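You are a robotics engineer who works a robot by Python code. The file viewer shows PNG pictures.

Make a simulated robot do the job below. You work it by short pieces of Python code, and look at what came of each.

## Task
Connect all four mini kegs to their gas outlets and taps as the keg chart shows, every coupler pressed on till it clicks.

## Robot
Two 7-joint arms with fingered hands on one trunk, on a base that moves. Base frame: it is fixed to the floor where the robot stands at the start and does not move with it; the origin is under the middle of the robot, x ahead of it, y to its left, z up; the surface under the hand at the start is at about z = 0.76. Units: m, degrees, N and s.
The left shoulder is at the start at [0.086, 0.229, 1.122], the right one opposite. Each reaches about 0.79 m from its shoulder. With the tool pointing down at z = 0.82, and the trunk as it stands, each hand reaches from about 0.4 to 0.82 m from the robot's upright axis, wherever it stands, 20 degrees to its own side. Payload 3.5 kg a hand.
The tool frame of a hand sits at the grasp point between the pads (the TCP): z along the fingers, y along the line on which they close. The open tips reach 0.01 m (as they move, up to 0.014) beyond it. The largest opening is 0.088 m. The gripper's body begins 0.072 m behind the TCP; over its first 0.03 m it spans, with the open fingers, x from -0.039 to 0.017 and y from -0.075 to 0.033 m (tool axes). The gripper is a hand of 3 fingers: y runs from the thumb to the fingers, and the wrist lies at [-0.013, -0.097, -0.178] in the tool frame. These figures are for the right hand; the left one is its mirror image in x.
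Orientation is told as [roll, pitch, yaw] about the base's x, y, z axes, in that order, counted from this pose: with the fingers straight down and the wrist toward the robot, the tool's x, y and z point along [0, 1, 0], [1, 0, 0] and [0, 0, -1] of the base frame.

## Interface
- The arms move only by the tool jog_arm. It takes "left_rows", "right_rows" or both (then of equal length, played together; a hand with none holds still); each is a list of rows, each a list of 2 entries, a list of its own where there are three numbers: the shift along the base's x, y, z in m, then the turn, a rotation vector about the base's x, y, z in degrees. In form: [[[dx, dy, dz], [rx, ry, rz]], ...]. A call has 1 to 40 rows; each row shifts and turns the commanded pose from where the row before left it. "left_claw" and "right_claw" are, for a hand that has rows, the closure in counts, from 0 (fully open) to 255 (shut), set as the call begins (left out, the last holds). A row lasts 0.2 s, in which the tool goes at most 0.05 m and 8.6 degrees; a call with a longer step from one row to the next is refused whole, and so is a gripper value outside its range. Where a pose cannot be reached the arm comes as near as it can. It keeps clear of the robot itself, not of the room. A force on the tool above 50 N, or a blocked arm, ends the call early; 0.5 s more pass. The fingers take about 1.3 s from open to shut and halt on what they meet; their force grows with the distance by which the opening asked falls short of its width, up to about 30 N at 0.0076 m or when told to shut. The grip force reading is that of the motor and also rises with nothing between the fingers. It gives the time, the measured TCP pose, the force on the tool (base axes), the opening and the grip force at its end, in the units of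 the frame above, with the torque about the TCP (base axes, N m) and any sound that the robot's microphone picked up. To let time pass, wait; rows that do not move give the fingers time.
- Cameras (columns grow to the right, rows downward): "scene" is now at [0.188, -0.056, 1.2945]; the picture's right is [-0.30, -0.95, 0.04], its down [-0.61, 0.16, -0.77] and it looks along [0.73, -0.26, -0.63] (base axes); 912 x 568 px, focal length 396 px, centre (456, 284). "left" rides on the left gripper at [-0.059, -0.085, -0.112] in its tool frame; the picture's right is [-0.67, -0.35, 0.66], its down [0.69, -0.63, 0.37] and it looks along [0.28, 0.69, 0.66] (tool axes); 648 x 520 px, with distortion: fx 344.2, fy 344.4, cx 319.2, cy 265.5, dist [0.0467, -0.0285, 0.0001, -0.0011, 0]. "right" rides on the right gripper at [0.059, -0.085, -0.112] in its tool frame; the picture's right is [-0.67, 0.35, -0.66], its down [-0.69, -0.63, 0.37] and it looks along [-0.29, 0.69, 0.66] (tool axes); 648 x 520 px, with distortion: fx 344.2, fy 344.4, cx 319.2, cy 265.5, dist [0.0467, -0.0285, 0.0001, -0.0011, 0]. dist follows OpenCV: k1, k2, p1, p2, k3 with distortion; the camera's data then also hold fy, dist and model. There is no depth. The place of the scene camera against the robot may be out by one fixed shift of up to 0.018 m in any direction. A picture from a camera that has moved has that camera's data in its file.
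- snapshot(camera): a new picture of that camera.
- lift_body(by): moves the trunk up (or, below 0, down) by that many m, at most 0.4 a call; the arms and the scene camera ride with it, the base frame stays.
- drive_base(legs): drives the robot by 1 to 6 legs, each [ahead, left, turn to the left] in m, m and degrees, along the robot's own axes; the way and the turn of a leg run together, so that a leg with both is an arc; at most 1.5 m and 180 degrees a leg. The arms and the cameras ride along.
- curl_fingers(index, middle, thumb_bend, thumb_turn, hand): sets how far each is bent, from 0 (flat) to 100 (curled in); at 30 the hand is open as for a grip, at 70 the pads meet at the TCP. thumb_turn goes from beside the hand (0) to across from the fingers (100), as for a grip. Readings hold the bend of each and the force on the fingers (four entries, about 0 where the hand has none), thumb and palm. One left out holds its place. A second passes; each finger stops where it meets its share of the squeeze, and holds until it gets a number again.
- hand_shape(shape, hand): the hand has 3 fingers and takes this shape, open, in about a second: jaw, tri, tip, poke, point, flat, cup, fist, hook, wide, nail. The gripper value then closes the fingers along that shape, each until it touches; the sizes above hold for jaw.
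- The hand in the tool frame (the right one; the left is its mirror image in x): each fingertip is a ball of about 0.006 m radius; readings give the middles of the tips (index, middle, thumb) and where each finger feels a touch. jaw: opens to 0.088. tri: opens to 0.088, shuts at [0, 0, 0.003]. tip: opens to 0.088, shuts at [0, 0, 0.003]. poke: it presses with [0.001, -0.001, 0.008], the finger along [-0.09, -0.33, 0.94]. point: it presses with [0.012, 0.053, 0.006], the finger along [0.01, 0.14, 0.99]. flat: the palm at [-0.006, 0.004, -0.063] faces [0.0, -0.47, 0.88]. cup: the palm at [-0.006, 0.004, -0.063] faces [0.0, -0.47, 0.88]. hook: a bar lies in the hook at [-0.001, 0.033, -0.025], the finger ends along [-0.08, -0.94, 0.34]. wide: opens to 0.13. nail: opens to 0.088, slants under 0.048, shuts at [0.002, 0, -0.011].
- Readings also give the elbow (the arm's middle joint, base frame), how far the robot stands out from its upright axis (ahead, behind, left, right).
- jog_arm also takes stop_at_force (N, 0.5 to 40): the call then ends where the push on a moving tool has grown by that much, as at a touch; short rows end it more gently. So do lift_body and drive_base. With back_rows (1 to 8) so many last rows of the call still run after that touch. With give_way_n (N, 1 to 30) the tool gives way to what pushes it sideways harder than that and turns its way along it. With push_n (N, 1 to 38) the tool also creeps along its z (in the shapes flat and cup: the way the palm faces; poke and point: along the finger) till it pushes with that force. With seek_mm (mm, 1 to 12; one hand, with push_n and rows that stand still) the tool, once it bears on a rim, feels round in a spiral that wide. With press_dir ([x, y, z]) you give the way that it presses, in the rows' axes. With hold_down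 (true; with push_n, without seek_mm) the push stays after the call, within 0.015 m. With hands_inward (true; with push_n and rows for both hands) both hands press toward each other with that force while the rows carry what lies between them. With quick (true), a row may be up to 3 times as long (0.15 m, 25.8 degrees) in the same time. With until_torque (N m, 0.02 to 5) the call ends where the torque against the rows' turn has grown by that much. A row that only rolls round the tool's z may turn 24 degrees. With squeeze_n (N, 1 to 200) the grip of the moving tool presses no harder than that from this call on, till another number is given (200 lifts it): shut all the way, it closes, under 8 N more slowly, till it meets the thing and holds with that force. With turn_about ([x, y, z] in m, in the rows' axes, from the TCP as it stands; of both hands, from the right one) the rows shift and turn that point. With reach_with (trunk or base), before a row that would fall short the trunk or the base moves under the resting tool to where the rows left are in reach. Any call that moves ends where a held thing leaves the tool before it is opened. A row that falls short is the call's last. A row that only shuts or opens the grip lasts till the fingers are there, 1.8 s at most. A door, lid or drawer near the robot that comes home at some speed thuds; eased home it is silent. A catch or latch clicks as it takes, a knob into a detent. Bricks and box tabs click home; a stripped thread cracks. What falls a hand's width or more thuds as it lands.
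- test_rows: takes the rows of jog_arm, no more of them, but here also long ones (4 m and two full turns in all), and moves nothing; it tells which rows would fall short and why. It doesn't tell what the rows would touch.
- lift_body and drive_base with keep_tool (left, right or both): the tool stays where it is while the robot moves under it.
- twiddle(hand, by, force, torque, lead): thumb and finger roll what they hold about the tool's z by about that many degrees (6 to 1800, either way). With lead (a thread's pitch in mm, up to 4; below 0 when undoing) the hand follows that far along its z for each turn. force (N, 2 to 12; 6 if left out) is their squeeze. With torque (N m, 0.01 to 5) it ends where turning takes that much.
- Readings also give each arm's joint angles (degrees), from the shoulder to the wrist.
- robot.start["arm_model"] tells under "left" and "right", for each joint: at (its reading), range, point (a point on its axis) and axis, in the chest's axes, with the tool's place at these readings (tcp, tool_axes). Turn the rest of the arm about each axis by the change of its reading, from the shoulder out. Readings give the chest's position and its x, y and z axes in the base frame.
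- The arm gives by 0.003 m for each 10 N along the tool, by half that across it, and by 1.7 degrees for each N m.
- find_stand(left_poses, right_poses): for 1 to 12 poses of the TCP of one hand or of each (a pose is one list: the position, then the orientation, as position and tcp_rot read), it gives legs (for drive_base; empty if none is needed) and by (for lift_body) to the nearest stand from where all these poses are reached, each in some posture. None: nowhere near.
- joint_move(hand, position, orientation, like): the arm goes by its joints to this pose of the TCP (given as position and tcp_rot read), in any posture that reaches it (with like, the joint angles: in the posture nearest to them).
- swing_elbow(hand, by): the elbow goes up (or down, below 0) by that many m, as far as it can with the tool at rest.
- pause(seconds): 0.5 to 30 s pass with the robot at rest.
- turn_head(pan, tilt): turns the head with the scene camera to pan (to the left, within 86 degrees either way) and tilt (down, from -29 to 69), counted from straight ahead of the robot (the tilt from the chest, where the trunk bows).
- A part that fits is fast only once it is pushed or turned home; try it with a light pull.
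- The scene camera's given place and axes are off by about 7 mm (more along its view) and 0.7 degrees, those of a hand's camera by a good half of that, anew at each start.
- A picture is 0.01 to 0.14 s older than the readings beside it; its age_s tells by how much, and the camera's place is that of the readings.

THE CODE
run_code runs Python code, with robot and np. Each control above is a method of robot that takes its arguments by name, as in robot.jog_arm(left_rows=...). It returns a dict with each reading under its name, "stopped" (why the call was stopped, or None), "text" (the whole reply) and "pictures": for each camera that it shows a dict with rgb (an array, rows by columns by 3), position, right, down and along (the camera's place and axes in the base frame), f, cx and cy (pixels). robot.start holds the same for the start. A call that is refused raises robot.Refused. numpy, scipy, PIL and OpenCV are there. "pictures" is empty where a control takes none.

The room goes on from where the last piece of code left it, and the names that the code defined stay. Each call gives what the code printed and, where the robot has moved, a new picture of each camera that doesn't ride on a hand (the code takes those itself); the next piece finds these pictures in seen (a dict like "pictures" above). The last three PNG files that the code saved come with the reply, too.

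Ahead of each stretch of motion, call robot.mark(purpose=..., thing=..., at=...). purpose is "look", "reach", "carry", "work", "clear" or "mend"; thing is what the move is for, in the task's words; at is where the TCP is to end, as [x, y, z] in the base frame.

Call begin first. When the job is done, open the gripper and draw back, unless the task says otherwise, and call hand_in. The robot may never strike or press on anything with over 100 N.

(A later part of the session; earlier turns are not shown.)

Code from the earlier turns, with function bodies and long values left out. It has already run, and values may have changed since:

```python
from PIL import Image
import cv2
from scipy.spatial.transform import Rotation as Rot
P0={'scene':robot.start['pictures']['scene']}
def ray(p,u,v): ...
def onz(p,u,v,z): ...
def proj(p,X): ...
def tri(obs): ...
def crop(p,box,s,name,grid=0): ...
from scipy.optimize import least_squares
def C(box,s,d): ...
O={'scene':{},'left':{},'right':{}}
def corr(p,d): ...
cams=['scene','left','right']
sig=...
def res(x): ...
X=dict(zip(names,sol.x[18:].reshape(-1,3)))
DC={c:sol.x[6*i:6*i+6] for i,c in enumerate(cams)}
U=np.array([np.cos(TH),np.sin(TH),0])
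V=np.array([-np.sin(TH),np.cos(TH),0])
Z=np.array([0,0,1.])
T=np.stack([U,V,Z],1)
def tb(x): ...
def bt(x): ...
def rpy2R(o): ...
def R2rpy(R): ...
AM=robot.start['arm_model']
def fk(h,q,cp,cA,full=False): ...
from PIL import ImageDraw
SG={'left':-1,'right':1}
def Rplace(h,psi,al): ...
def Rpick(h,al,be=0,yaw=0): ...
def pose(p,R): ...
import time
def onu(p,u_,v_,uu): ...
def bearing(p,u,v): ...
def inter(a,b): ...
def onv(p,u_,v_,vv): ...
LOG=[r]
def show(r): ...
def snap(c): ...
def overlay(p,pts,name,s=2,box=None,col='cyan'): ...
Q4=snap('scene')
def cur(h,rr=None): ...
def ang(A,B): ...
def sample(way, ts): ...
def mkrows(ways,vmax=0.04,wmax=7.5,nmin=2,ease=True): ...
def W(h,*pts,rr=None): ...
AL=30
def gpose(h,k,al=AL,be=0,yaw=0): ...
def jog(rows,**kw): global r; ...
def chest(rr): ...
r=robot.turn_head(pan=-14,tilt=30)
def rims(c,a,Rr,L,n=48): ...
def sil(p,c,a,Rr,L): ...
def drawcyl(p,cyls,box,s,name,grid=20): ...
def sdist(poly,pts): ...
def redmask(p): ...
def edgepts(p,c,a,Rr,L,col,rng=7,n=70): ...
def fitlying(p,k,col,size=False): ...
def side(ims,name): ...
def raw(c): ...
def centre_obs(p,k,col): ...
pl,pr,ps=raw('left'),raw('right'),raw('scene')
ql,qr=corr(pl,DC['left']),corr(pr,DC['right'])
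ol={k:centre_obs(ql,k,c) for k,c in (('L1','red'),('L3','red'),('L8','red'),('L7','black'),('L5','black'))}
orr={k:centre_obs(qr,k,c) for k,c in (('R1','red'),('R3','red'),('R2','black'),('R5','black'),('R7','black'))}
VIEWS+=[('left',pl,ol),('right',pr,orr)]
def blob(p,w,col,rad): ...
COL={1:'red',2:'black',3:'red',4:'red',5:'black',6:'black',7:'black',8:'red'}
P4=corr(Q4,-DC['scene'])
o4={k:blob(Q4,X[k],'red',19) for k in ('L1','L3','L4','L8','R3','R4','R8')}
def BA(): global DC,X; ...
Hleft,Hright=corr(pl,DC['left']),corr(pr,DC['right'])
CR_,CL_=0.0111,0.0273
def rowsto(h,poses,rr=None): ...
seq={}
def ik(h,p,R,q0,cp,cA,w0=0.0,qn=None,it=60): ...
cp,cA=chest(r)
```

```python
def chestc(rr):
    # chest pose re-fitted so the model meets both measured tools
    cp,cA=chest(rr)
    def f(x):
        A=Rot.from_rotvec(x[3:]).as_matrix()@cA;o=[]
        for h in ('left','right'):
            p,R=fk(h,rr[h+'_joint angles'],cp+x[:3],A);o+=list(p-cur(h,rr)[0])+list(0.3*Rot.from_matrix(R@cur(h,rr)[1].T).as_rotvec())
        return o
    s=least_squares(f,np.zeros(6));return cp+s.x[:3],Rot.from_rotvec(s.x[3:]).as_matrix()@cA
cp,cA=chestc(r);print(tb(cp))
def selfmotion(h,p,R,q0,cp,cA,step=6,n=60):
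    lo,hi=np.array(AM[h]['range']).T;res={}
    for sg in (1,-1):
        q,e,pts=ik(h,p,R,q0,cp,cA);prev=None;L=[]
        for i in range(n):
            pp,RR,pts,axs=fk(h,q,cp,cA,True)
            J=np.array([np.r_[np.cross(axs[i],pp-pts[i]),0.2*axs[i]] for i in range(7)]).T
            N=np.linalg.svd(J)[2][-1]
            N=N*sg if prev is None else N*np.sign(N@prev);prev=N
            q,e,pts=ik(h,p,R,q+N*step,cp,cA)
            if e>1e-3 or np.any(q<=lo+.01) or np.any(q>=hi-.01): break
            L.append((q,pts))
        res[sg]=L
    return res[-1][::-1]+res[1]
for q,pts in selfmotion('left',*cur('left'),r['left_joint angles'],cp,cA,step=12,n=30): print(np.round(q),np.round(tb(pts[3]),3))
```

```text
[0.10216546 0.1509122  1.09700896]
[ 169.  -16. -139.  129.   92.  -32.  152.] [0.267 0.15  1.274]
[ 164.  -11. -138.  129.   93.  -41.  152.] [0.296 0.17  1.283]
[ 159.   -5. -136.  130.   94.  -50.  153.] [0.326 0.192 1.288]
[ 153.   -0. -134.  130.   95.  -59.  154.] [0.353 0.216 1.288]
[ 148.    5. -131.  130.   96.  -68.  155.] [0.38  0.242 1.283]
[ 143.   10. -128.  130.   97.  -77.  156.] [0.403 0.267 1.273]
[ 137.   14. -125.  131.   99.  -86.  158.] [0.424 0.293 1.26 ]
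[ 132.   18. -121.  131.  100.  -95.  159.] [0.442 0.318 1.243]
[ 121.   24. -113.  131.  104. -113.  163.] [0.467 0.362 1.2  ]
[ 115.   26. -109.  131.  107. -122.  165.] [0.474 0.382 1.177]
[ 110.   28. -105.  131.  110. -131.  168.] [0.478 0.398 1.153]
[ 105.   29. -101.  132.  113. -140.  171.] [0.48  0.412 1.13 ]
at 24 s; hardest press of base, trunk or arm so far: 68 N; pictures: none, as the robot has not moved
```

```python
def rotm(a,t):
    K=np.array([[0,-a[2],a[1]],[a[2],0,-a[0]],[-a[1],a[0],0]]);return np.eye(3)+np.sin(t)*K+(1-np.cos(t))*K@K
AX={h:np.array(AM[h]['axis'])/np.linalg.norm(AM[h]['axis'],axis=1)[:,None] for h in AM};PT={h:np.array(AM[h]['point']) for h in AM}
def fk(h,q,cp,cA,full=False):
    m=AM[h];Rm=cA.copy();t=cp.copy();pts=np.zeros((7,3));axs=np.zeros((7,3));dq=np.radians(np.array(q)-m['at'])
    for i in range(7):
        a=AX[h][i];p=PT[h][i];pts[i]=Rm@p+t;axs[i]=Rm@a;Ri=rotm(a,dq[i]);t=t+Rm@(p-Ri@p);Rm=Rm@Ri
    pos=Rm@m['tcp']+t;R=Rm@np.array(m['tool_axes']).T
    return (pos,R,pts,axs) if full else (pos,R)
def rv(M):
    w=np.array([M[2,1]-M[1,2],M[0,2]-M[2,0],M[1,0]-M[0,1]])/2;s=np.linalg.norm(w);c=(np.trace(M)-1)/2
    return w*(np.arctan2(s,c)/s if s>1e-9 else 1)
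def jac(pp,pts,axs): return np.vstack([np.cross(axs,pp-pts).T,0.2*axs.T])
def ik(h,p,R,q0,cp,cA,it=40,lim=True):
    q=np.array(q0,float);lo,hi=np.array(AM[h]['range']).T
    for _ in range(it):
        pp,RR,pts,axs=fk(h,q,cp,cA,True);e=np.r_[p-pp,0.2*rv(R@RR.T)]
        if np.linalg.norm(e)<2e-4: break
        J=jac(pp,pts,axs);dq=J.T@np.linalg.solve(J@J.T+1e-5*np.eye(6),e)
        if lim:
            act=((q<=lo)&(dq<0))|((q>=hi)&(dq>0))
            if act.any(): J[:,act]=0;dq=J.T@np.linalg.solve(J@J.T+1e-5*np.eye(6),e)
        dq*=min(1,0.4/(np.abs(dq).max()+1e-9));q=q+np.degrees(dq)
        if lim: q=np.clip(q,lo,hi)
    return q,np.linalg.norm(e),pts
rng_=np.random.default_rng(0)
def allik(h,p,R,cp,cA,n=120):
    lo,hi=np.array(AM[h]['range']).T;S_=[]
    for _ in range(n):
        q,e,pts=ik(h,p,R,rng_.uniform(lo,hi),cp,cA)
        if e<5e-4 and all(np.abs(q-s[0]).max()>18 for s in S_): S_.append((q,pts))
    return sorted(S_,key=lambda s:(s[0][5]>0,s[1][3][2]))
for dv in (0,-0.11):
    print('base v',0.2+dv)
    for q,pts in allik('left',*gpose('left','L1'),cp+dv*V,cA): print(np.round(q),np.round(tb(pts[3]),3))
print('place')
for k,psi in (('G1c',30),('G4c',30),('G4c',50)):
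    print(k,psi)
    for q,pts in allik('left',X[k]+0.03*Z,Rplace('left',psi,AL),cp-0.11*V+0.14*U-0.02*Z,rotm(V,0.25)@cA): print(np.round(q),np.round(tb(pts[3]),3))
```

```text
base v 0.2
[   7.  -11.  -42.  122.  -12. -125.   53.] [0.149 0.342 0.8  ]
[  22.    4.  -50.  123.   31. -161.   96.] [0.229 0.41  0.8  ]
[  -4.  -23.  -38.  122.  -32. -104.   33.] [0.102 0.283 0.825]
[  93.   25. -104.  124.  104. -144.  172.] [0.476 0.413 1.058]
[ 118.   13. -123.  124.   96. -103.  165.] [0.465 0.316 1.165]
[ 134.   -1. -133.  123.   93.  -76.  163.] [0.414 0.235 1.211]
[ 156.  -23. -142.  122.   90.  -40.  162.] [0.303 0.139 1.216]
[ 23.   5. -50. 123.  66. 164. 131.] [0.234 0.413 0.801]
[  1. -17. -40. 122.  82. 113. 147.] [0.121 0.31  0.811]
[  83.   26.  -96.  124.  146.  164. -147.] [0.464 0.437 1.016]
[  90.   25. -101.  124.  164.  149. -128.] [0.473 0.421 1.045]
[ 113.   16. -119.  124. -156.  111.  -87.] [0.473 0.34  1.144]
[ 128.    5. -130.  123. -137.   86.  -67.] [0.438 0.266 1.197]
[ 156.  -23. -142.  122. -111.   39.  -39.] [0.302 0.139 1.216]
[ 143.   -9. -138.  122. -121.   61.  -51.] [0.372 0.191 1.222]
base v 0.09000000000000001
[   5.    7.  -31.  136.    5. -126.   51.] [0.143 0.328 0.794]
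[  -6.  -14.  -23.  135.  -17. -101.   21.] [0.094 0.224 0.809]
[  16.   23.  -40.  137.   32. -147.   85.] [0.205 0.404 0.815]
[  78.   49. -100.  138.   86. -146.  160.] [0.431 0.443 1.035]
[ 117.   26. -138.  137.   77. -100.  170.] [0.474 0.278 1.177]
[ 10.  15. -35. 136.  95. 135. 144.] [0.17  0.366 0.8  ]
[ -6. -15. -23. 135. 101. 100. 138.] [0.092 0.219 0.81 ]
[ 25.  33. -49. 137.  90. 163. 147.] [0.255 0.442 0.845]
[  60.   49.  -83.  138.  122.  164. -170.] [0.387 0.468 0.974]
[  74.   49.  -97.  138.  143.  150. -144.] [0.423 0.45  1.023]
[  88.   46. -110.  138.  161.  137. -121.] [0.451 0.418 1.071]
[ 125.   15. -145.  136. -157.   86.  -56.] [0.459 0.215 1.2  ]
place
G1c 30
[ 76.  26.   6.  95.  30. -98. 120.] [0.569 0.356 0.912]
[ 93.  -9.  49.  96.  -3. -85.  74.] [0.567 0.176 0.942]
[109. -17.  73.  96. -15. -73.  54.] [0.561 0.122 1.001]
[ 83.  58. -30.  95.  50. -88. 151.] [0.555 0.472 1.013]
[ 98.  70. -57.  96.  55. -78. 163.] [0.546 0.492 1.088]
[135. -17. 110.  96. -26. -55.  25.] [0.55  0.094 1.106]
[111.  73. -76.  96.  56. -72. 170.] [0.542 0.49  1.13 ]
[-53. 147.  81.  84.  58. -59. 171.] [0.52  0.459 1.167]
[155.  -2. 143.  95. -28. -35. -12.] [0.54  0.127 1.215]
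[ 147.   68. -128.   96.   55.  -53. -172.] [0.532 0.444 1.233]
[ 157.   60. -147.   95.   52.  -44. -161.] [0.53  0.403 1.27 ]
[  78.   14.   18.   95.  142.   96. -131.] [0.57  0.3   0.902]
[  88.   -4.   40.   95.  131.   88. -149.] [0.568 0.204 0.924]
[  77.   43.  -11.   95.  164.   95. -100.] [0.563 0.427 0.952]
[ 105.  -16.   68.   96.  125.   76. -164.] [0.562 0.132 0.987]
[ 112.   74.  -77.   96. -164.   71.  -49.] [0.541 0.49  1.133]
[141. -14. 119.  96. 126.  50. 170.] [0.548 0.096 1.136]
[ -53.  147.   81.   84. -153.   59.  -41.] [0.52  0.459 1.167]
[ 137.   72. -114.   96. -156.   59.  -29.] [0.534 0.464 1.205]
[ 157.   60. -147.   95. -151.   43.   -3.] [0.53  0.403 1.27 ]
G4c 30
[ 90.  -1.  -2.  78.   1. -98. 132.] [0.573 0.195 0.939]
[ 92. -17.  19.  78. -20. -85. 113.] [0.54  0.131 0.942]
[ 104.   31.  -49.   79.   46. -105.  172.] [0.62  0.311 1.039]
[ 125.   40.  -85.   80.   64.  -91. -172.] [0.614 0.321 1.146]
[ 145.   36. -118.   79.   75.  -71. -163.] [0.587 0.281 1.227]
[  90.   -4.    2.   78.  119.   95. -110.] [0.567 0.182 0.937]
[  93.  -18.   22.   78.  109.   83. -117.] [0.537 0.125 0.945]
[ 94.  17. -26.  79. 140. 106. -92.] [0.605 0.267 0.976]
[104.  31. -49.  79. 160. 105. -74.] [0.62  0.31  1.038]
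[ 140.   38. -109.   80. -151.   77.  -29.] [0.596 0.297 1.207]
[ 158.   25. -143.   79. -124.   52.   -6.] [0.554 0.221 1.265]
G4c 50
[ 87.  -4.  12.  83.  13. -87. 100.] [0.565 0.192 0.926]
[ 87.  12.  -7.  83.  27. -89. 118.] [0.588 0.261 0.936]
[ 93. -17.  30.  84.   0. -81.  84.] [0.543 0.135 0.942]
[ 97.  37. -41.  84.  46. -81. 145.] [0.611 0.354 1.019]
[130.  50. -96.  85.  57. -57. 172.] [0.598 0.364 1.175]
[157. -20. 145.  84. -36. -36.   5.] [0.494 0.058 1.178]
[ 148.   43. -126.   84.   56.  -42. -172.] [0.576 0.318 1.242]
[ 158.   32. -147.   84.   49.  -29. -153.] [0.555 0.26  1.275]
[  86.    4.    2.   83.  148.   89. -123.] [0.577 0.227 0.927]
[  96.  -21.   39.   84.  131.   78. -148.] [0.534 0.113 0.955]
[  89.   22.  -19.   84.  164.   88. -103.] [0.599 0.301 0.957]
[ 118.   49.  -78.   85. -161.   66.  -52.] [0.607 0.376 1.126]
[154. -23. 138.  84. 125.  39. 172.] [0.493 0.051 1.159]
[ 133.   49. -100.   85. -152.   55.  -35.] [0.596 0.36  1.185]
[ 150.   41. -130.   84. -145.   39.  -10.] [0.573 0.309 1.249]
[ 158.   32. -146.   84. -145.   29.   11.] [0.555 0.262 1.274]
at 24 s; hardest press of base, trunk or arm so far: 68 N; pictures: none, as the robot has not moved
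```

```python
def follow(h,q,way,cp,cA,n=40):
    P,Rs=sample(way,np.linspace(0,1,n));out=[]
    for a_,b_ in zip(P,Rs.as_matrix()):
        q,e,pts=ik(h,a_,b_,q,cp,cA,it=8);out.append((q,e,pts))
    return out
ra,rb=LOG[-2],LOG[-1]
cp,cA=chestc(rb)
for h in ('left','right'):
    o=follow(h,ra[h+'_joint angles'],[(0,*cur(h,ra)),(1,*cur(h,rb))],cp,cA);print(h,np.round(o[-1][0]),rb[h+'_joint angles'],max(x[1] for x in o))
ra,rb=LOG[0],LOG[1]
for h in ('left','right'):
    o=follow(h,ra[h+'_joint angles'],[(0,*cur(h,ra)),(1,*cur(h,rb))],*chestc(rb));print(h,np.round(o[-1][0]),rb[h+'_joint angles'],max(x[1] for x in o))
p,R=gpose('left','L1')
for tgt in ([0.55,0.27,1.0],[0.62,0.27,1.0],[0.62,0.36,1.0],[0.62,0.27,0.92]):
  for psi in (50,70,90):
    way=[(0,*cur('left')),(0.15,p,R),(0.35,p+0.08*Z-0.015*V+0.02*U,R),(1,bt(tgt),Rplace('left',psi,AL))]
    o=follow('left',r['left_joint angles'],way,cp,cA)
    t=robot.test_rows(left_rows=rowsto('left',[w[1:] for w in way[1:]]))['text'].split('\n')[0]
    print(tgt,psi,np.round(o[-1][0]),round(max(x[1] for x in o),3),np.round(tb(o[-1][2][3]),2),t[:130])
```

```text
left [ 124.   22. -116.  131.  103. -108.  161.] [126.4, 21.0, -117.2, 131.1, 102.2, -104.1, 160.7] 0.00015701253176350394
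right [  16.   23.   59.  118.   59. -112.  -17.] [10.9, 26.5, 55.3, 118.3, 59.9, -108.4, -12.4] 2.949395713808819e-05
left [ 153.   57.  -88.  114.  140. -108.  120.] [151.3, 57.3, -84.9, 114.0, 140.3, -110.3, 121.7] 2.0717411547961378e-05
right [   9.  102.   60.  113.  152. -139.   83.] [8.0, 102.0, 61.1, 113.4, 152.0, -138.7, 82.5] 1.814064085047456e-05
[0.55, 0.27, 1.0] 50 [  31.  -23.   -4.  144.   19. -118.   93.] 0.11 [0.24 0.29 0.83] left hand would fall short: row 3 (row 3: joint 7 at its end (1 is at the shoulder); short by 0.111 m and 64.0 degrees; another po
[0.55, 0.27, 1.0] 70 [ 79.  82. -72. 144.  32. -57. 172.] 0.012 [0.34 0.66 1.14] every row is in reach
[0.55, 0.27, 1.0] 90 [ 84.  88. -79. 135.  30. -20. 146.] 0.0 [0.31 0.67 1.16] every row is in reach
[0.62, 0.27, 1.0] 50 [  59.   54.  -42.  134.   47. -100.  170.] 0.002 [0.38 0.6  1.  ] every row is in reach
[0.62, 0.27, 1.0] 70 [ 92.  78. -84. 131.  29. -47. 172.] 0.0 [0.36 0.64 1.16] every row is in reach
[0.62, 0.27, 1.0] 90 [ 89.  81. -83. 119.  49. -12. 124.] 0.0 [0.35 0.65 1.16] every row is in reach
[0.62, 0.36, 1.0] 50 [ 60.  82. -50. 137.  41. -71. 172.] 0.002 [0.31 0.68 1.1 ] every row is in reach
[0.62, 0.36, 1.0] 70 [ 90.  94. -89. 129.  20. -26. 167.] 0.0 [0.29 0.67 1.18] every row is in reach
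[0.62, 0.36, 1.0] 90 [ 74.  91. -70. 114. 140. -13.  29.] 0.0 [0.3  0.68 1.15] every row is in reach
[0.62, 0.27, 0.92] 50 [ 53.  53. -52. 130.  28. -89. 172.] 0.004 [0.36 0.61 0.97] every row is in reach
[0.62, 0.27, 0.92] 70 [ 72.  71. -76. 126.  15. -48. 172.] 0.0 [0.37 0.64 1.09] every row is in reach
[0.62, 0.27, 0.92] 90 [ 73.  74. -77. 115.  20. -12. 141.] 0.0 [0.36 0.64 1.1 ] every row is in reach
at 24 s; hardest press of base, trunk or arm so far: 68 N; pictures: scene
```

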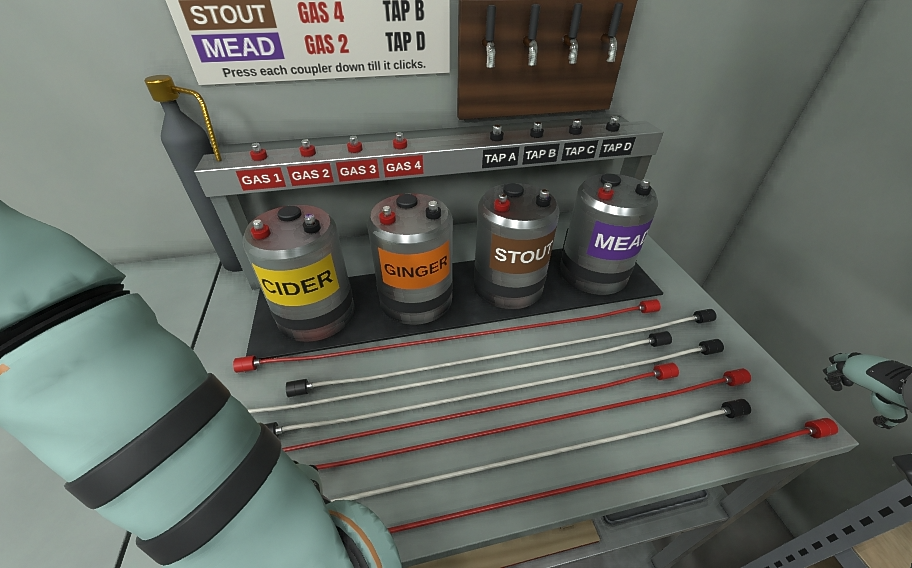

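```python
import shutil,os
print(shutil.which('gcc'),shutil.which('cc'),os.cpu_count())
KC=[(0.822,0.2606),(0.822,0.080),(0.822,-0.1006),(0.822,-0.281)]
POSTS={k[:-1]:tb(X[k]) for k in X if k[-1]=='c'}
HANDC=[((0.005,0.018,0.003),(0.012,0.036,-0.03),0.008),((-0.009,0.018,0.003),(-0.014,0.036,-0.03),0.008),((0.012,0.036,-0.03),(0.008,0.02,-0.07),0.01),((-0.014,0.036,-0.03),(-0.014,0.02,-0.07),0.01),
       ((0,-0.018,0.002),(0,-0.036,-0.025),0.009),((0,-0.036,-0.025),(0,-0.035,-0.08),0.016),((-0.008,0.0,-0.08),(-0.013,-0.05,-0.12),0.026),((-0.013,-0.06,-0.13),(-0.013,-0.097,-0.178),0.042)]
def handcaps(h,p,R):
    m=np.array([SG[h],1,1.]);return [(p+R@(m*a),p+R@(m*b),rr) for a,b,rr in HANDC]
class Rod:
    def __init__(s,pa,pb,Lg=0.066,N=30,L=0.66,gj=0.7):
        s.N=N;s.l=L/N;s.EI=Lg**3*9.81;s.GJ=gj*s.EI;d=(pb-pa)/np.linalg.norm(pb-pa)
        s.x=pa+np.outer(np.linspace(0,1,N+1),pb-pa);s.v=np.zeros_like(s.x);s.tw=0;s.tw0=None;s.L=L
    def step(s,ea,eb,caps,dt=0.001,n=20,damp=4.):
        # ea,eb: (point, exit direction, side director) in bench frame
        l=s.l;x=s.x;v=s.v;EA=120.
        E=np.diff(np.vstack([ea[0]-ea[1]*l,x,eb[0]-eb[1]*l]),axis=0);t=E/np.linalg.norm(E,axis=1)[:,None];d=ea[2].copy()
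        for i in range(len(t)-1): d=d-(d@t[i+1])/(1+t[i]@t[i+1])*(t[i]+t[i+1])
        a=np.arctan2(np.cross(d,eb[2])@t[-1],d@eb[2])
        if s.tw0 is None: s.tw0=a
        a-=s.tw0;s.tw+=(a-s.tw+np.pi)%(2*np.pi)-np.pi
        PP=np.array(list(POSTS.values()))
        A=np.array([c[0] for c in caps]+list(PP)+list(PP-[0,0,0.004])).reshape(-1,3);B=np.array([c[1] for c in caps]+list(PP+[0,0,0.012])+list(PP));RR=np.array([c[2] for c in caps]+[0.007]*len(PP)+[0.011]*len(PP))
        AB=B-A;ab2=(AB**2).sum(1)
        tt=np.clip(((x[:,None]-A)*AB).sum(2)/ab2,0,1);dd=np.linalg.norm(x[:,None]-A-tt[...,None]*AB,axis=2);I,J=np.nonzero(dd<RR+0.03)
        x0,x1=x[0].copy(),x[-1].copy()
        for it in range(n):
            f_=(it+1)/n;x[0]=x0+(ea[0]-x0)*f_;x[-1]=x1+(eb[0]-x1)*f_
            y=np.vstack([x[0]-ea[1]*l,x,x[-1]-eb[1]*l]);E=y[1:]-y[:-1];ln=np.sqrt((E*E).sum(1))[:,None];t=E/ln
            F=np.zeros_like(y);Tn=EA*(ln/l-1)*t;F[:-1]+=Tn;F[1:]-=Tn
            t0,t1=t[:-1],t[1:];c=(t0*t1).sum(1)[:,None];k=s.EI/l*np.r_[2,np.ones(s.N-1),2][:,None]
            kb=2*np.cross(t0,t1)/(1+c)*(s.GJ*s.tw/s.L)
            g0=-k*(t1-c*t0)/ln[:-1]+kb/(2*ln[:-1]);g1=-k*(t0-c*t1)/ln[1:]+kb/(2*ln[1:])
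            F[:-2]+=g0;F[1:-1]+=g1-g0;F[2:]-=g1
            acc=F[1:-1]/l;acc[:,2]-=9.81
            pen=np.zeros_like(x)
            pen[:,2]+=np.clip(0.765-x[:,2],0,None)*(x[:,0]>0.41);pen[:,0]-=np.clip(x[:,0]-1.045,0,None)
            for ku,kv in KC:
                dxy=x[:,:2]-[ku,kv];rr=np.sqrt((dxy*dxy).sum(1));q=np.stack([rr-0.052,x[:,2]-0.936],1).clip(0);dq=np.sqrt((q*q).sum(1))+1e-9;p_=np.clip(0.023-dq,0,None)/dq
                pen[:,:2]+=dxy/rr[:,None]*(q[:,0]*p_)[:,None];pen[:,2]+=q[:,1]*p_
            q=x-np.clip(x,[0.918,-0.39,0.974],[0.968,0.38,1.003]);dq=np.sqrt((q*q).sum(1))+1e-9;pen+=q*(np.clip(0.011-dq,0,None)/dq)[:,None]
            if len(I):
                w=x[I]-A[J];w=w-np.clip((w*AB[J]).sum(1)/ab2[J],0,1)[:,None]*AB[J];dw=np.sqrt((w*w).sum(1))+1e-9
                np.add.at(pen,I,w*(np.clip(RR[J]+0.003-dw,0,None)/dw)[:,None])
            pn=np.sqrt((pen*pen).sum(1))[:,None];fn=1e5*pen
            v+=dt*(acc+fn-damp*v);sp=np.sqrt((v*v).sum(1))[:,None]+1e-9;v*=np.clip(1-0.4*1e5*pn*dt/sp,0,1)*np.where(pn>0,0.95,1)
            v[1:-1]+=0.02*(v[2:]+v[:-2]-2*v[1:-1]);v[0]=0;v[-1]=0;x+=dt*v
def hoseend(h,p,R,al=AL):
    # tool pose (base frame) -> hose end in bench frame
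    al=np.radians(al);up=T.T@R@np.array([SG[h]*np.cos(al),0,-np.sin(al)]);return (tb(p)+up*0.0185,up,T.T@R[:,1])
def simways(rod,ways,dur,hands=True,fixed={}):
    n=int(dur/0.02);ts=np.linspace(0,1,n);S_={h:sample(w,ts) for h,w in ways.items()};S_={h:(P,Rs.as_matrix()) for h,(P,Rs) in S_.items()}
    for i in range(n):
        e={h:fixed.get(h) or hoseend(h,S_[h][0][i],S_[h][1][i]) for h in ('left','right')}
        caps=[c for h in S_ for c in handcaps(h,tb(S_[h][0][i]),T.T@S_[h][1][i])] if hands else []
        rod.step(e['left'],e['right'],caps)
    return e
def plot(rods,name,caps=[]):
    im=Image.new('RGB',(1500,620),'white');d=ImageDraw.Draw(im);s=900
    top=lambda p:(450-p[1]*s,20+(1.07-p[0])*s);sd=lambda p:(920+(p[0]-0.45)*s,20+(1.35-p[2])*s)
    for ku,kv in KC:
        a,b=top((ku+.07,kv+.07)),top((ku-.07,kv-.07));d.ellipse([*a,*b],outline='gray')
    d.rectangle([*top((0.975,0.385)),*top((0.91,-0.395))],outline='gray');d.line([top((1.05,0.5)),top((1.05,-0.5))],fill='black')
    d.rectangle([*sd((0.752,0,0.956)),*sd((0.892,0,0.762))],outline='gray');d.rectangle([*sd((0.91,0,1.011)),*sd((0.975,0,0.966))],outline='gray');d.line([sd((1.05,0,1.3)),sd((1.05,0,0.76)),sd((0.45,0,0.76))],fill='black')
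    for k,p in POSTS.items():
        for f in (top,sd): x,y=f(p);d.ellipse([x-9,y-9,x+9,y+9],outline='black')
        d.text((top(p)[0]-6,top(p)[1]-5),k,fill='black')
    for a,b,rr in caps:
        for f in (top,sd): d.line([f(a),f(b)],fill=(170,220,200),width=int(2*rr*s))
    for i,x in enumerate(rods):
        col=['red','blue','green','orange','purple','brown','magenta','teal'][i%8]
        for f in (top,sd): d.line([f(p) for p in x],fill=col,width=3)
        for p in x[3:-2:3]: d.text(top(p),'%d'%round(p[2]*100),fill=col)
    im.save(name);return im
def ppose(h,k,psi,dz=0.0,al=AL): return X[k+'c']+(0.0215+dz)*Z,Rplace(h,psi,al)
import copy
t0=time.time()
g={h:gpose(h,k) for h,k in (('left','L1'),('right','R1'))}
rod=Rod(hoseend('left',*g['left'])[0],hoseend('right',*g['right'])[0]);out=[]
w1={h:[(0,*g[h]),(0.3,g[h][0]+0.08*Z+SG[h]*0.015*V+0.02*U,g[h][1]),(1,bt([0.62,vv,1.03]),Rplace(h,50,AL))] for h,vv in (('left',0.27),('right',-0.23))}
simways(rod,w1,4);out.append(rod.x.copy());print(time.time()-t0,rod.tw)
rod1=copy.deepcopy(rod)
w2={h:[(0,*w1[h][-1][1:]),(0.5,bt(m),Rplace(h,35,AL)),(0.8,*ppose(h,k,35,0.04)),(1,*ppose(h,k,35))] for h,k,m in (('left','G4',[0.8,0.2,1.12]),('right','SR',[0.75,-0.18,1.1]))}
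e=simways(rod,w2,5);out.append(rod.x.copy());print(rod.tw)
for i in range(100): rod.step(e['left'],e['right'],[])
out.append(rod.x.copy())
plot(out,'a.png',[c for h in w2 for c in handcaps(h,tb(w2[h][-1][1]),T.T@w2[h][-1][2])]);print(time.time()-t0)
```

```text
None None 2
4.302869081497192 0.029576176733165038
-0.13735303349176275
11.220685720443726
at 24 s; hardest press of base, trunk or arm so far: 68 N; pictures: a.png
```

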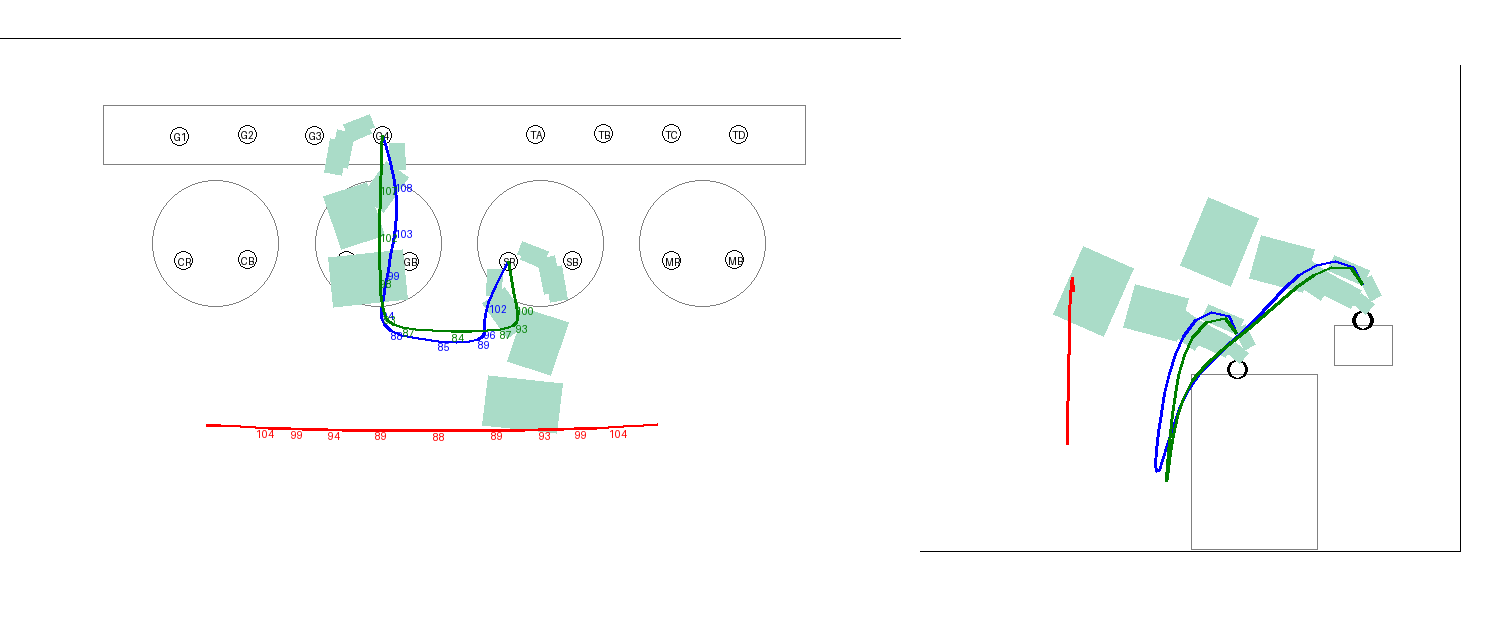

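```python
def L3(x): return list(map(float,x))
ways={h:W(h,(1,*gpose(h,k))) for h,k in (('left','L1'),('right','R1'))}
robot.mark(purpose='reach',thing='couplers of the first red line',at=L3(ways['left'][-1][1]))
rows={}
for h in ways:
    d=ways[h][-1][1]-cur(h)[0];rt=np.degrees(rv(ways[h][-1][2]@cur(h)[1].T));dxy=d*[1,1,0]
    rows[h+'_rows']=[[L3(dxy*a+Z*d[2]*b),L3(rt*a)] for a,b in ((.5,.25),(.5,.35),(0,.22),(0,.11),(0,.05),(0,.02))]
jog(rows);show(r)
ims=[]
for h,k in (('left','L1'),('right','R1')):
    print(h,np.round(tb(cur(h)[0]-ways[h][-1][1]),4),ang(cur(h)[1],ways[h][-1][2]))
    q=snap(h);globals()['H'+h]=q;ims.append(drawcyl(q,[(X[k],V,CR_,CL_)],(230,240,410,430),5,'/tmp/t.png'))
side(ims,'a.png')
```

```text
t 25.2 stopped None
left uvz [0.444  0.2632 0.7755] rot [29.9, -0.2, -17.5] F [-0.2  0.   0.3] open 0.0408 grip 0.0 elbow [0.459 0.353 1.157] q [117.5, 12.9, -122.9, 123.3, 95.3, -103.5, 165.0]
right uvz [ 0.4383 -0.4331  0.7752] rot [-30.0, 0.0, -18.0] F [-0.3  0.6  0.1] open 0.0397 grip 0.0 elbow [ 0.158 -0.152  0.812] q [8.3, 18.7, 52.9, 114.0, 49.8, -93.2, -22.9]
   left joints allow a turn about the tool's z of: [180.0, -10.0]
   right joints allow a turn about the tool's z of: [200.0, -250.0]
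   trunk travel left (down, up): [-0.175, 0.28]
   robot x, y, heading: [0.1361, 0.1676, -17.7]
   stands out: [0.459, 0.255, 0.273, 0.654]
   chest position: [0.1598, 0.1262, 1.0988]
   hardest press of base, trunk or arm so far: 68 N
   stops so far: 3
left [-0.0011 -0.001  -0.0001] 0.29988352056498585
right [-0.0006 -0.0002 -0.0004] 0.3000000000000015
at 25 s; hardest press of base, trunk or arm so far: 68 N; pictures: scene, t.png, a.png
```

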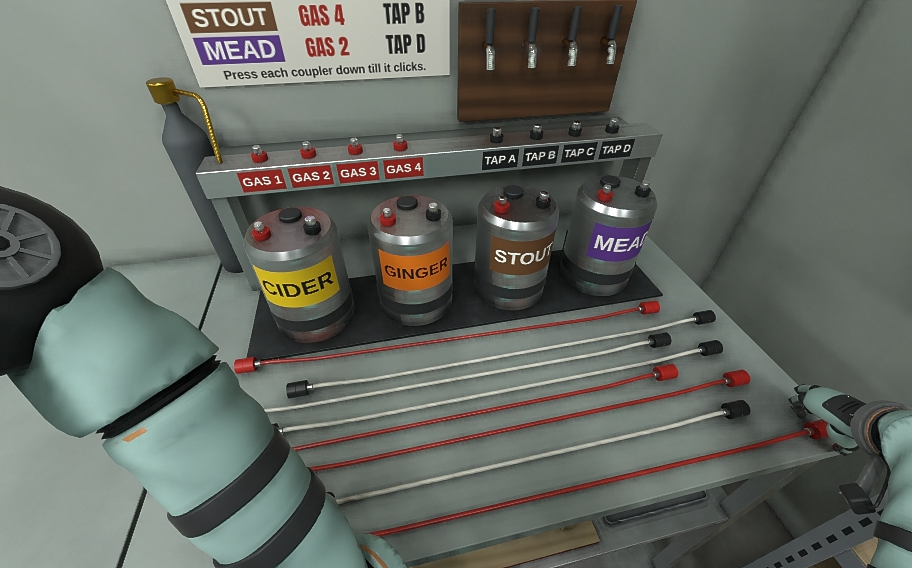

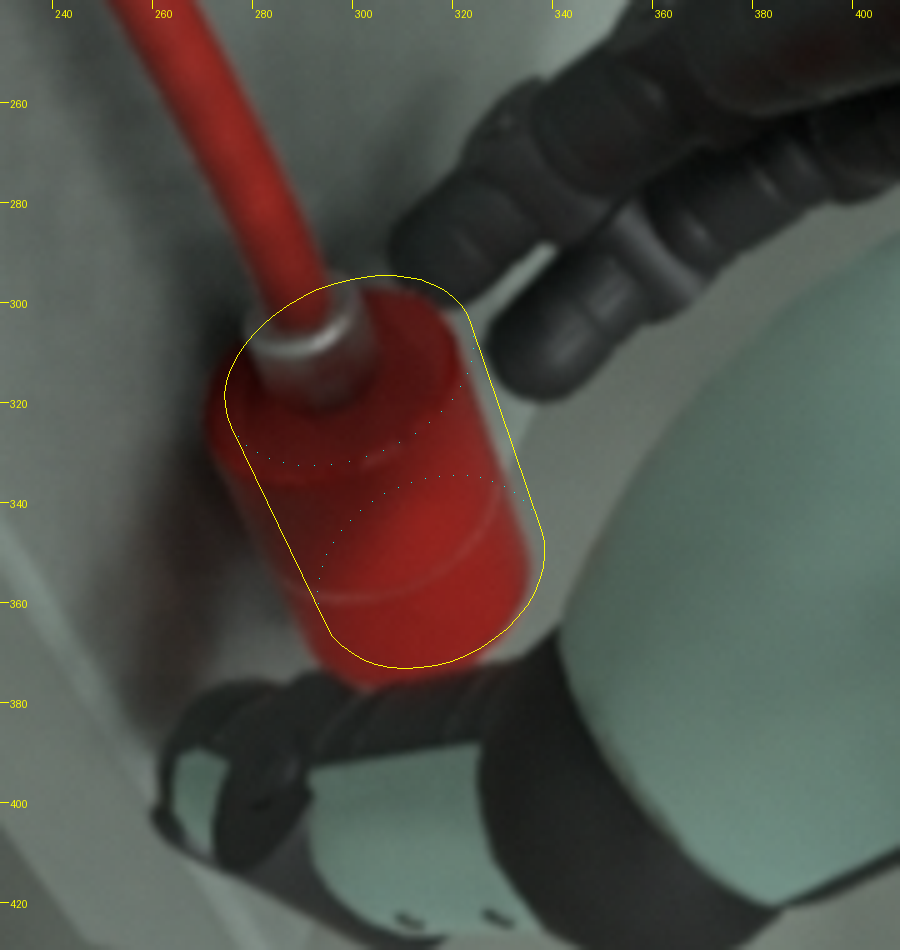

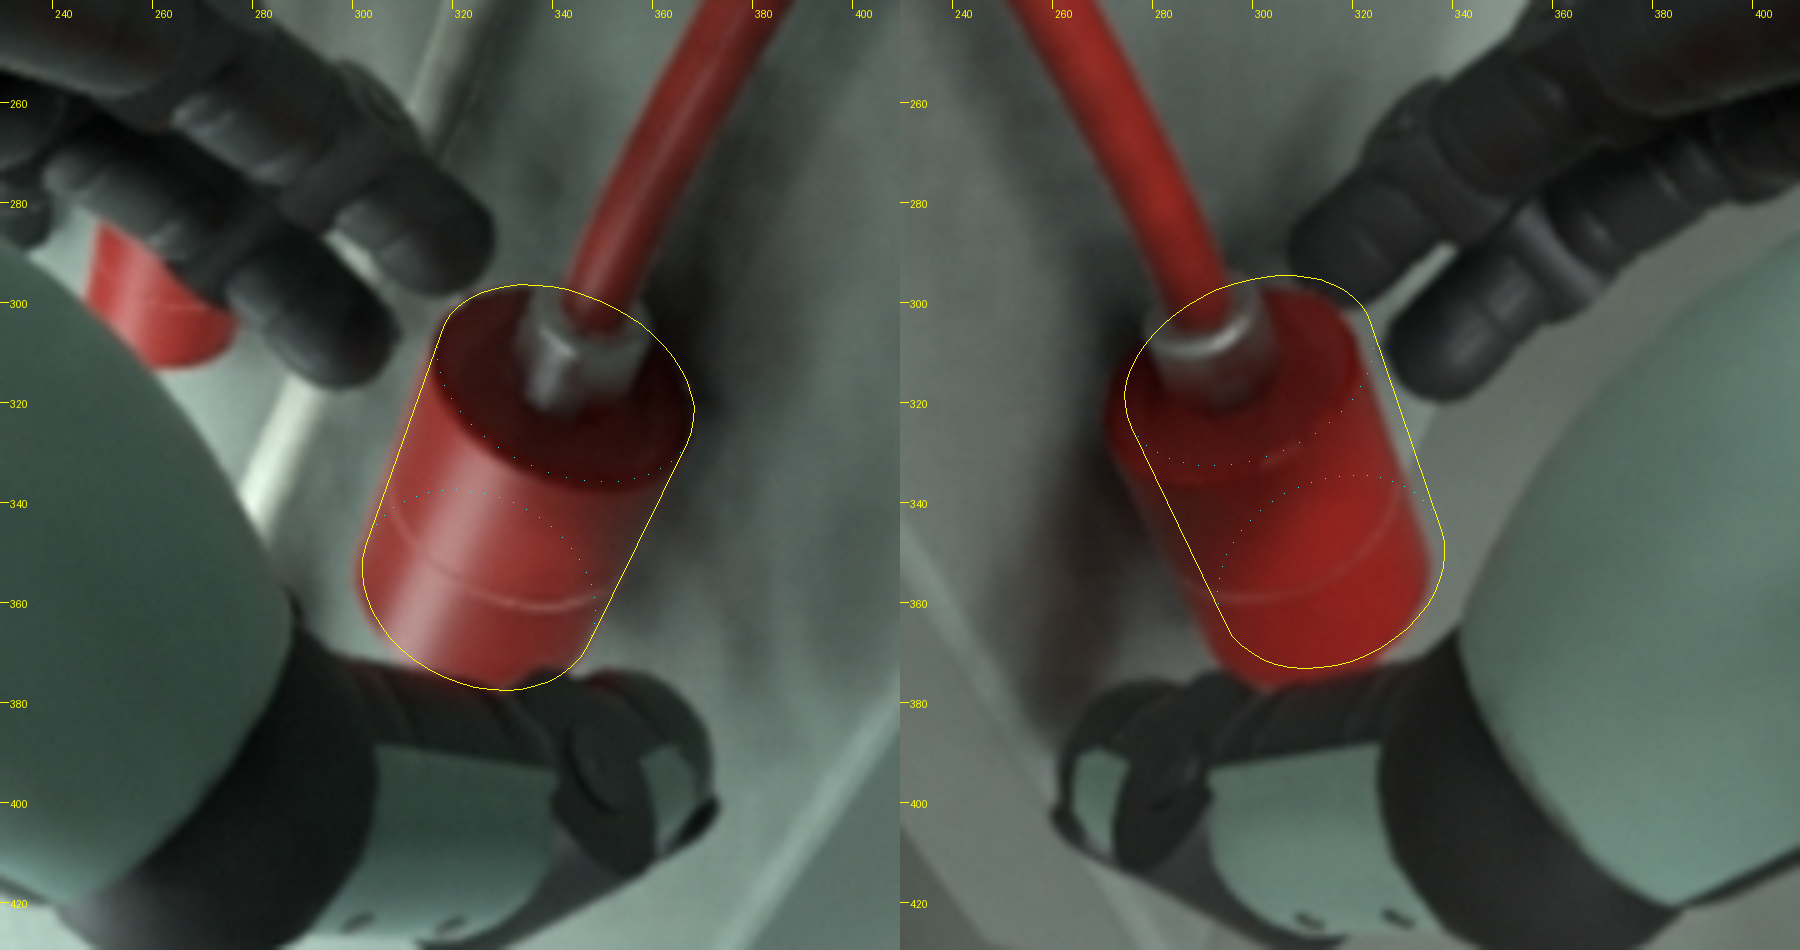

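```python
Z0=[[0,0,0],[0,0,0]]
jog(dict(left_rows=[Z0],right_rows=[Z0]),left_claw=255,right_claw=255);show(r)
for h in ('left','right'): print({k:v for k,v in r.items() if k.startswith(h) and k.split('_',1)[1] not in('position','tcp_rot','joint angles','elbow')})
ims=[]
for h,k in (('left','L1'),('right','R1')):
    q=snap(h);globals()['H'+h]=q;ims.append(drawcyl(q,[(X[k],V,CR_,CL_)],(230,240,410,430),5,'/tmp/t.png'))
side(ims,'a.png')
```

```text
t 26.7 stopped None
left uvz [0.4439 0.2631 0.7757] rot [29.8, -0.2, -17.6] F [ 0.8 -0.8  0.9] open 0.0207 grip 19.6 elbow [0.462 0.353 1.16 ] q [117.5, 12.9, -122.9, 123.3, 95.3, -103.5, 165.0]
right uvz [ 0.4383 -0.4331  0.7755] rot [-30.1, 0.1, -17.9] F [-0.1  0.2 -0.1] open 0.019 grip 25.8 elbow [ 0.158 -0.152  0.812] q [8.3, 18.7, 52.9, 114.0, 49.8, -93.2, -22.9]
   left joints allow a turn about the tool's z of: [180.0, -10.0]
   right joints allow a turn about the tool's z of: [200.0, -250.0]
   trunk travel left (down, up): [-0.175, 0.28]
   robot x, y, heading: [0.1361, 0.1676, -17.7]
   stands out: [0.459, 0.255, 0.273, 0.654]
   chest position: [0.1597, 0.1262, 1.0988]
   hardest press of base, trunk or arm so far: 68 N
   stops so far: 3
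Traceback (most recent call last):
  File "code33", line 4, in <module>
    for h in ('left','right'): print({k:v for k,v in r.items() if k.startswith(h) and k.split('_',1)[1] not in('position','tcp_rot','joint angles','elbow')})
                                                                                      ~~~~~~~~~~~~~~^^^
IndexError: list index out of range
at 27 s; hardest press of base, trunk or arm so far: 68 N; pictures: scene
```

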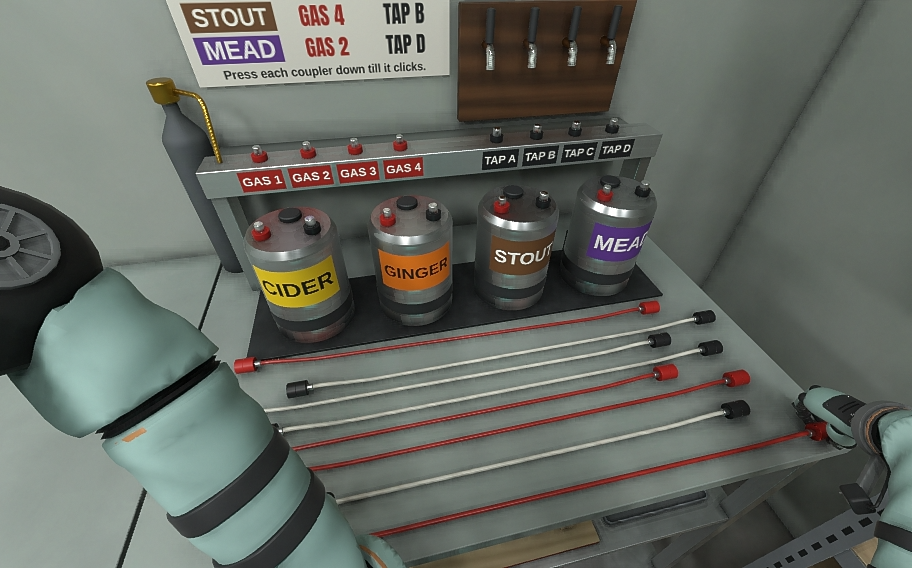

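```python
print(r['text'])
ims=[]
for h,k in (('left','L1'),('right','R1')):
    q=snap(h);globals()['H'+h]=q;ims.append(drawcyl(q,[(X[k],V,CR_,CL_)],(230,240,410,430),5,'/tmp/t.png'))
side(ims,'a.png')
```

```text
t: 26.7
left_position: [0.5029, 0.1157, 0.7757]
left_tcp_rot: [29.8, -0.2, -17.6]
left_ft_force: [0.5, -1.0, 0.9]
left_mean force: [0.07, -0.13, 0.04]
left_moment: [-0.02, -0.03, -0.01]
left_opening: 0.0207
left_finger_force: 19.6
left_shape: jaw
left_bend: [63.0, 65.0, 58.0, 100.0]
left_finger forces: [0.0, 1.3, 0.1, 0.0, 0.6, 0.0]
left_fingertips: [[-0.005, 0.014, 0.003], [0.0093, 0.0112, 0.0031], [0.0002, -0.0203, 0.0021]]
left_touch: [-, [0.0084, 0.0075, 0.0039], [0.0, -0.0147, 0.0035]]
left_joint angles: [117.5, 12.9, -122.9, 123.3, 95.3, -103.5, 165.0]
left_elbow: [0.5469, 0.1956, 1.1604]
right_position: [0.2859, -0.5459, 0.7755]
right_tcp_rot: [-30.1, 0.1, -17.9]
right_ft_force: [0.0, 0.2, -0.1]
right_mean force: [0.19, 0.0, 0.12]
right_moment: [0.0, 0.0, 0.0]
right_opening: 0.019
right_finger_force: 25.8
right_shape: jaw
right_bend: [62.0, 63.0, 61.0, 100.0]
right_finger forces: [10.5, 4.5, 0.1, 0.0, 15.4, 0.1]
right_fingertips: [[0.0044, 0.0154, 0.003], [-0.0088, 0.0138, 0.0027], [-0.0013, -0.014, 0.0023]]
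right_touch: [[0.0049, 0.0123, 0.0029], [-0.0091, 0.01, 0.0035], [0.0008, -0.0106, 0.0024]]
right_joint angles: [8.3, 18.7, 52.9, 114.0, 49.8, -93.2, -22.9]
right_elbow: [0.1043, -0.1932, 0.8117]
left joints allow a turn about the tool's z of: [180.0, -10.0]
right joints allow a turn about the tool's z of: [200.0, -250.0]
trunk travel left (down, up): [-0.175, 0.28]
robot x, y, heading: [0.1361, 0.1676, -17.7]
stands out: [0.459, 0.255, 0.273, 0.654]
chest position: [0.1597, 0.1262, 1.0988]
chest axes: [[0.9338, -0.2909, -0.2083], [0.3036, 0.9523, 0.031], [0.1893, -0.0921, 0.9776]]
head pan, tilt: [-13.9, 30.0]
hardest press of base, trunk or arm so far: 68 N
stops so far: 3
at 27 s; hardest press of base, trunk or arm so far: 68 N; pictures: t.png, a.png
```

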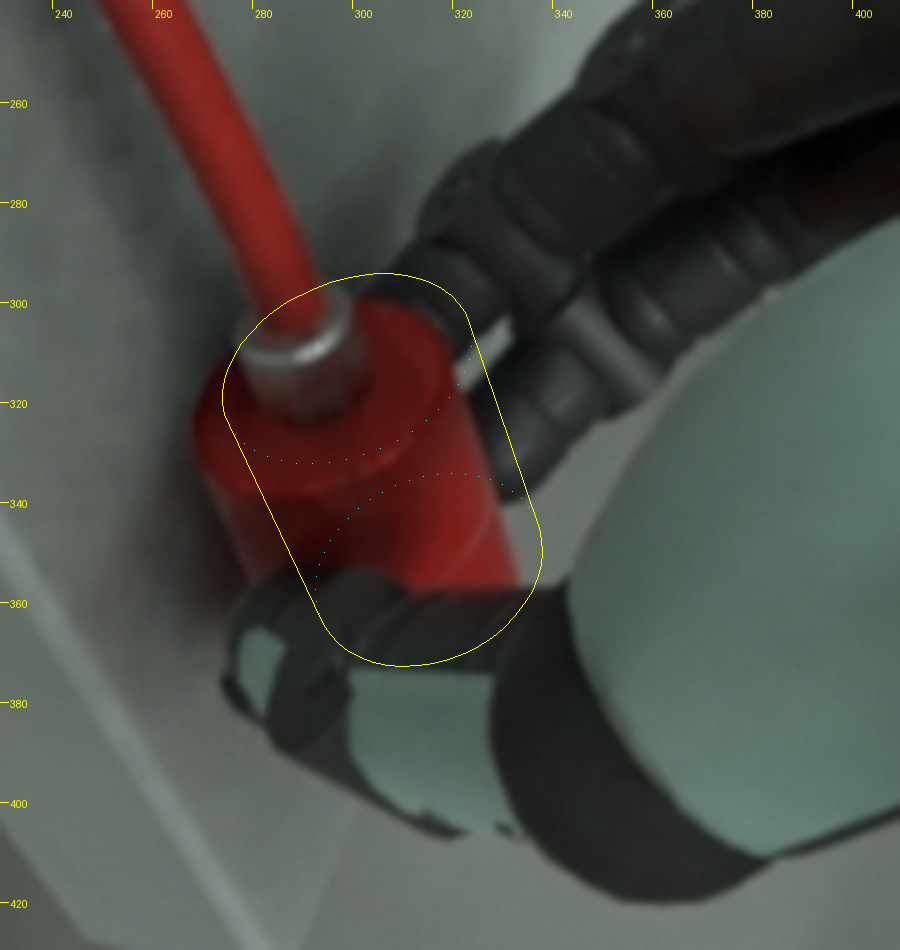

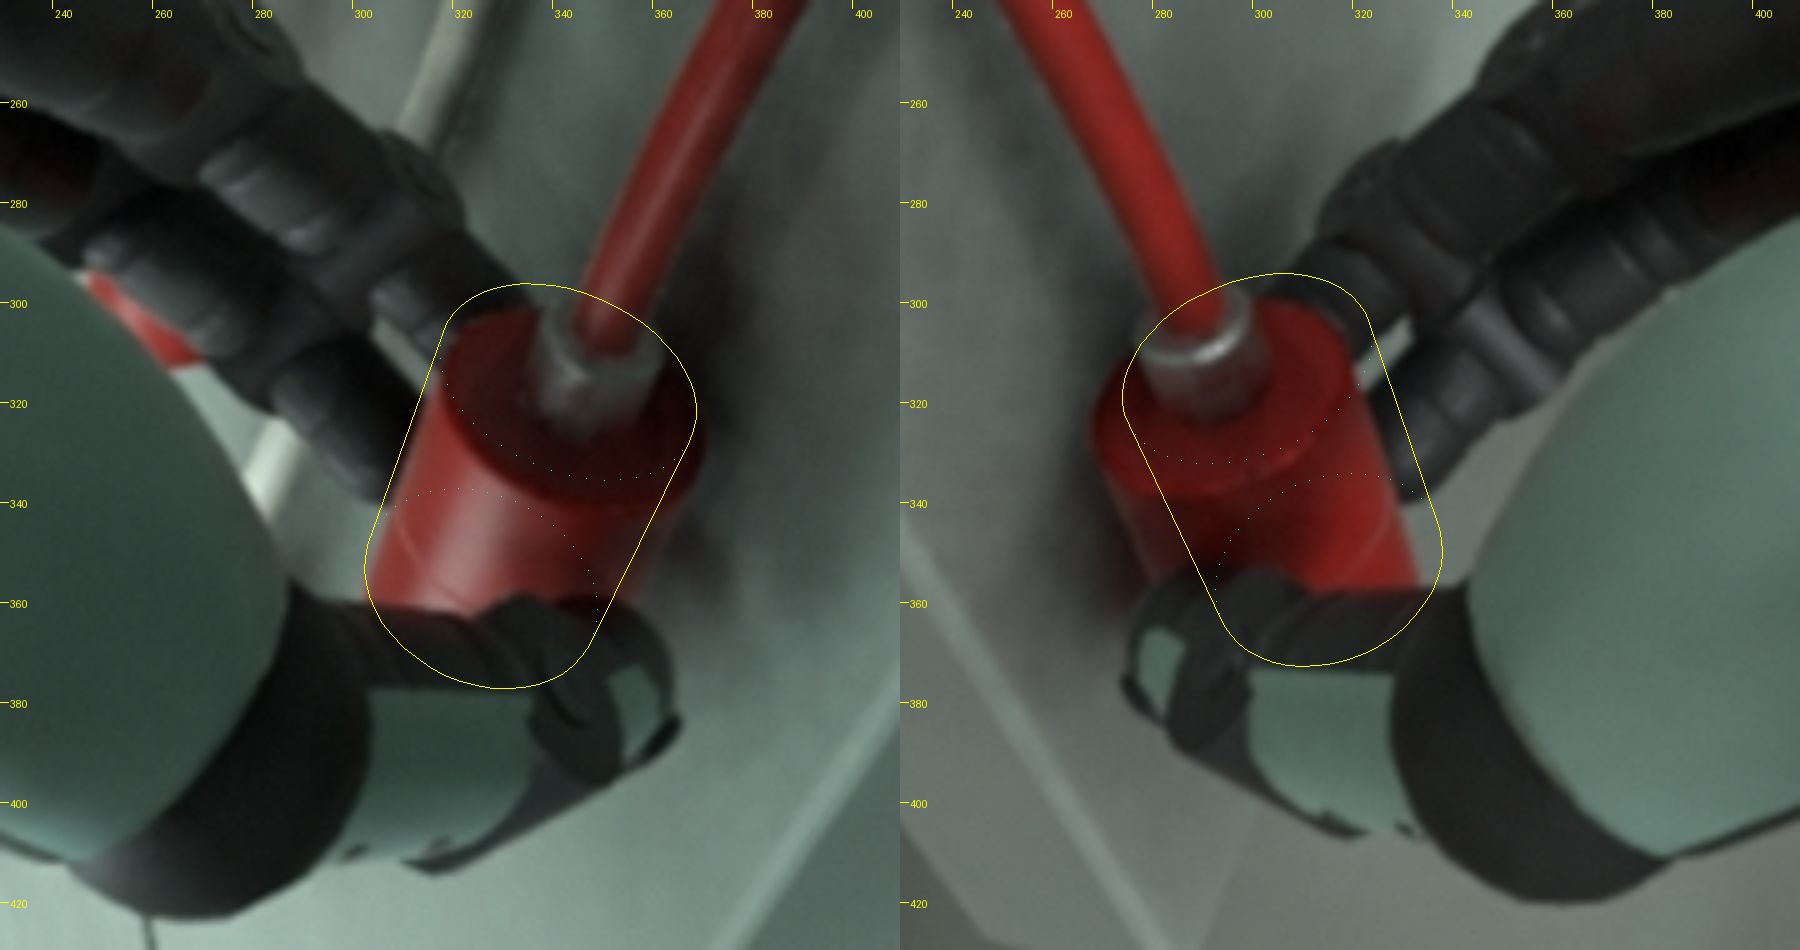

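```python
s=robot.snapshot(camera='left');print(s['text'])
```

```text
taken
at 27 s; hardest press of base, trunk or arm so far: 68 N; pictures: none, as the robot has not moved
```

```python
def grips(r):
    for h in ('left','right'): print(h,'open',r[h+'_opening'],'ff',r[h+'_finger forces'],'tips',r[h+'_fingertips'],'touch',r.get(h+'_touch'))
robot.mark(purpose='carry',thing='first red line',at=L3(bt([0.62,0.27,1.0])))
rows={h+'_rows':[[L3(Z*a+SG[h]*V*b),[0,0,0]] for a,b in ((.004,0),(.01,.001),(.016,.003))] for h in ('left','right')}
jog(rows);show(r);grips(r)
ims=[]
for h,k in (('left','L1'),('right','R1')):
    q=snap(h);ims.append(drawcyl(q,[(X[k]+0.03*Z+SG[h]*0.004*V,V,CR_,CL_)],(230,240,410,430),5,'/tmp/t.png'))
side(ims,'a.png')
```

```text
t 27.8 stopped None
left uvz [0.4453 0.2611 0.8053] rot [29.7, -0.2, -17.6] F [-0.7 -0.2  0.4] open 0.0134 grip 26.0 elbow [0.458 0.358 1.186] q [121.8, 15.4, -120.2, 126.1, 98.7, -103.3, 163.2]
right uvz [ 0.4378 -0.4286  0.8043] rot [-30.1, 0.1, -17.8] F [-0.2 -0.5 -1.1] open 0.0136 grip 29.9 elbow [ 0.167 -0.163  0.813] q [9.6, 20.6, 53.6, 117.4, 53.2, -100.6, -18.3]
   left joints allow a turn about the tool's z of: [180.0, -10.0]
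   right joints allow a turn about the tool's z of: [210.0, -250.0]
   trunk travel left (down, up): [-0.175, 0.28]
   robot x, y, heading: [0.1361, 0.1676, -17.7]
   stands out: [0.455, 0.255, 0.272, 0.649]
   chest position: [0.1585, 0.1262, 1.0982]
   hardest press of base, trunk or arm so far: 68 N
   stops so far: 3
left open 0.0134 ff [13.4, 8.3, 0.0, 0.1, 21.0, 0.0] tips [[-0.0078, 0.0126, 0.0034], [0.0093, 0.0112, 0.0031], [0.0013, -0.0157, 0.0024]] touch [[-0.008, 0.0091, 0.0025], [0.0098, 0.0087, 0.008], [0.0, -0.0133, 0.0032]]
right open 0.0136 ff [20.8, 9.4, 0.0, 0.0, 29.2, 0.1] tips [[0.0033, 0.0152, 0.003], [-0.0088, 0.0138, 0.0027], [-0.0012, -0.0127, 0.0023]] touch [[0.0041, 0.0121, 0.0034], [-0.008, 0.0102, 0.0068], [-0.001, -0.0104, 0.0025]]
at 28 s; hardest press of base, trunk or arm so far: 68 N; pictures: scene, t.png, a.png
```

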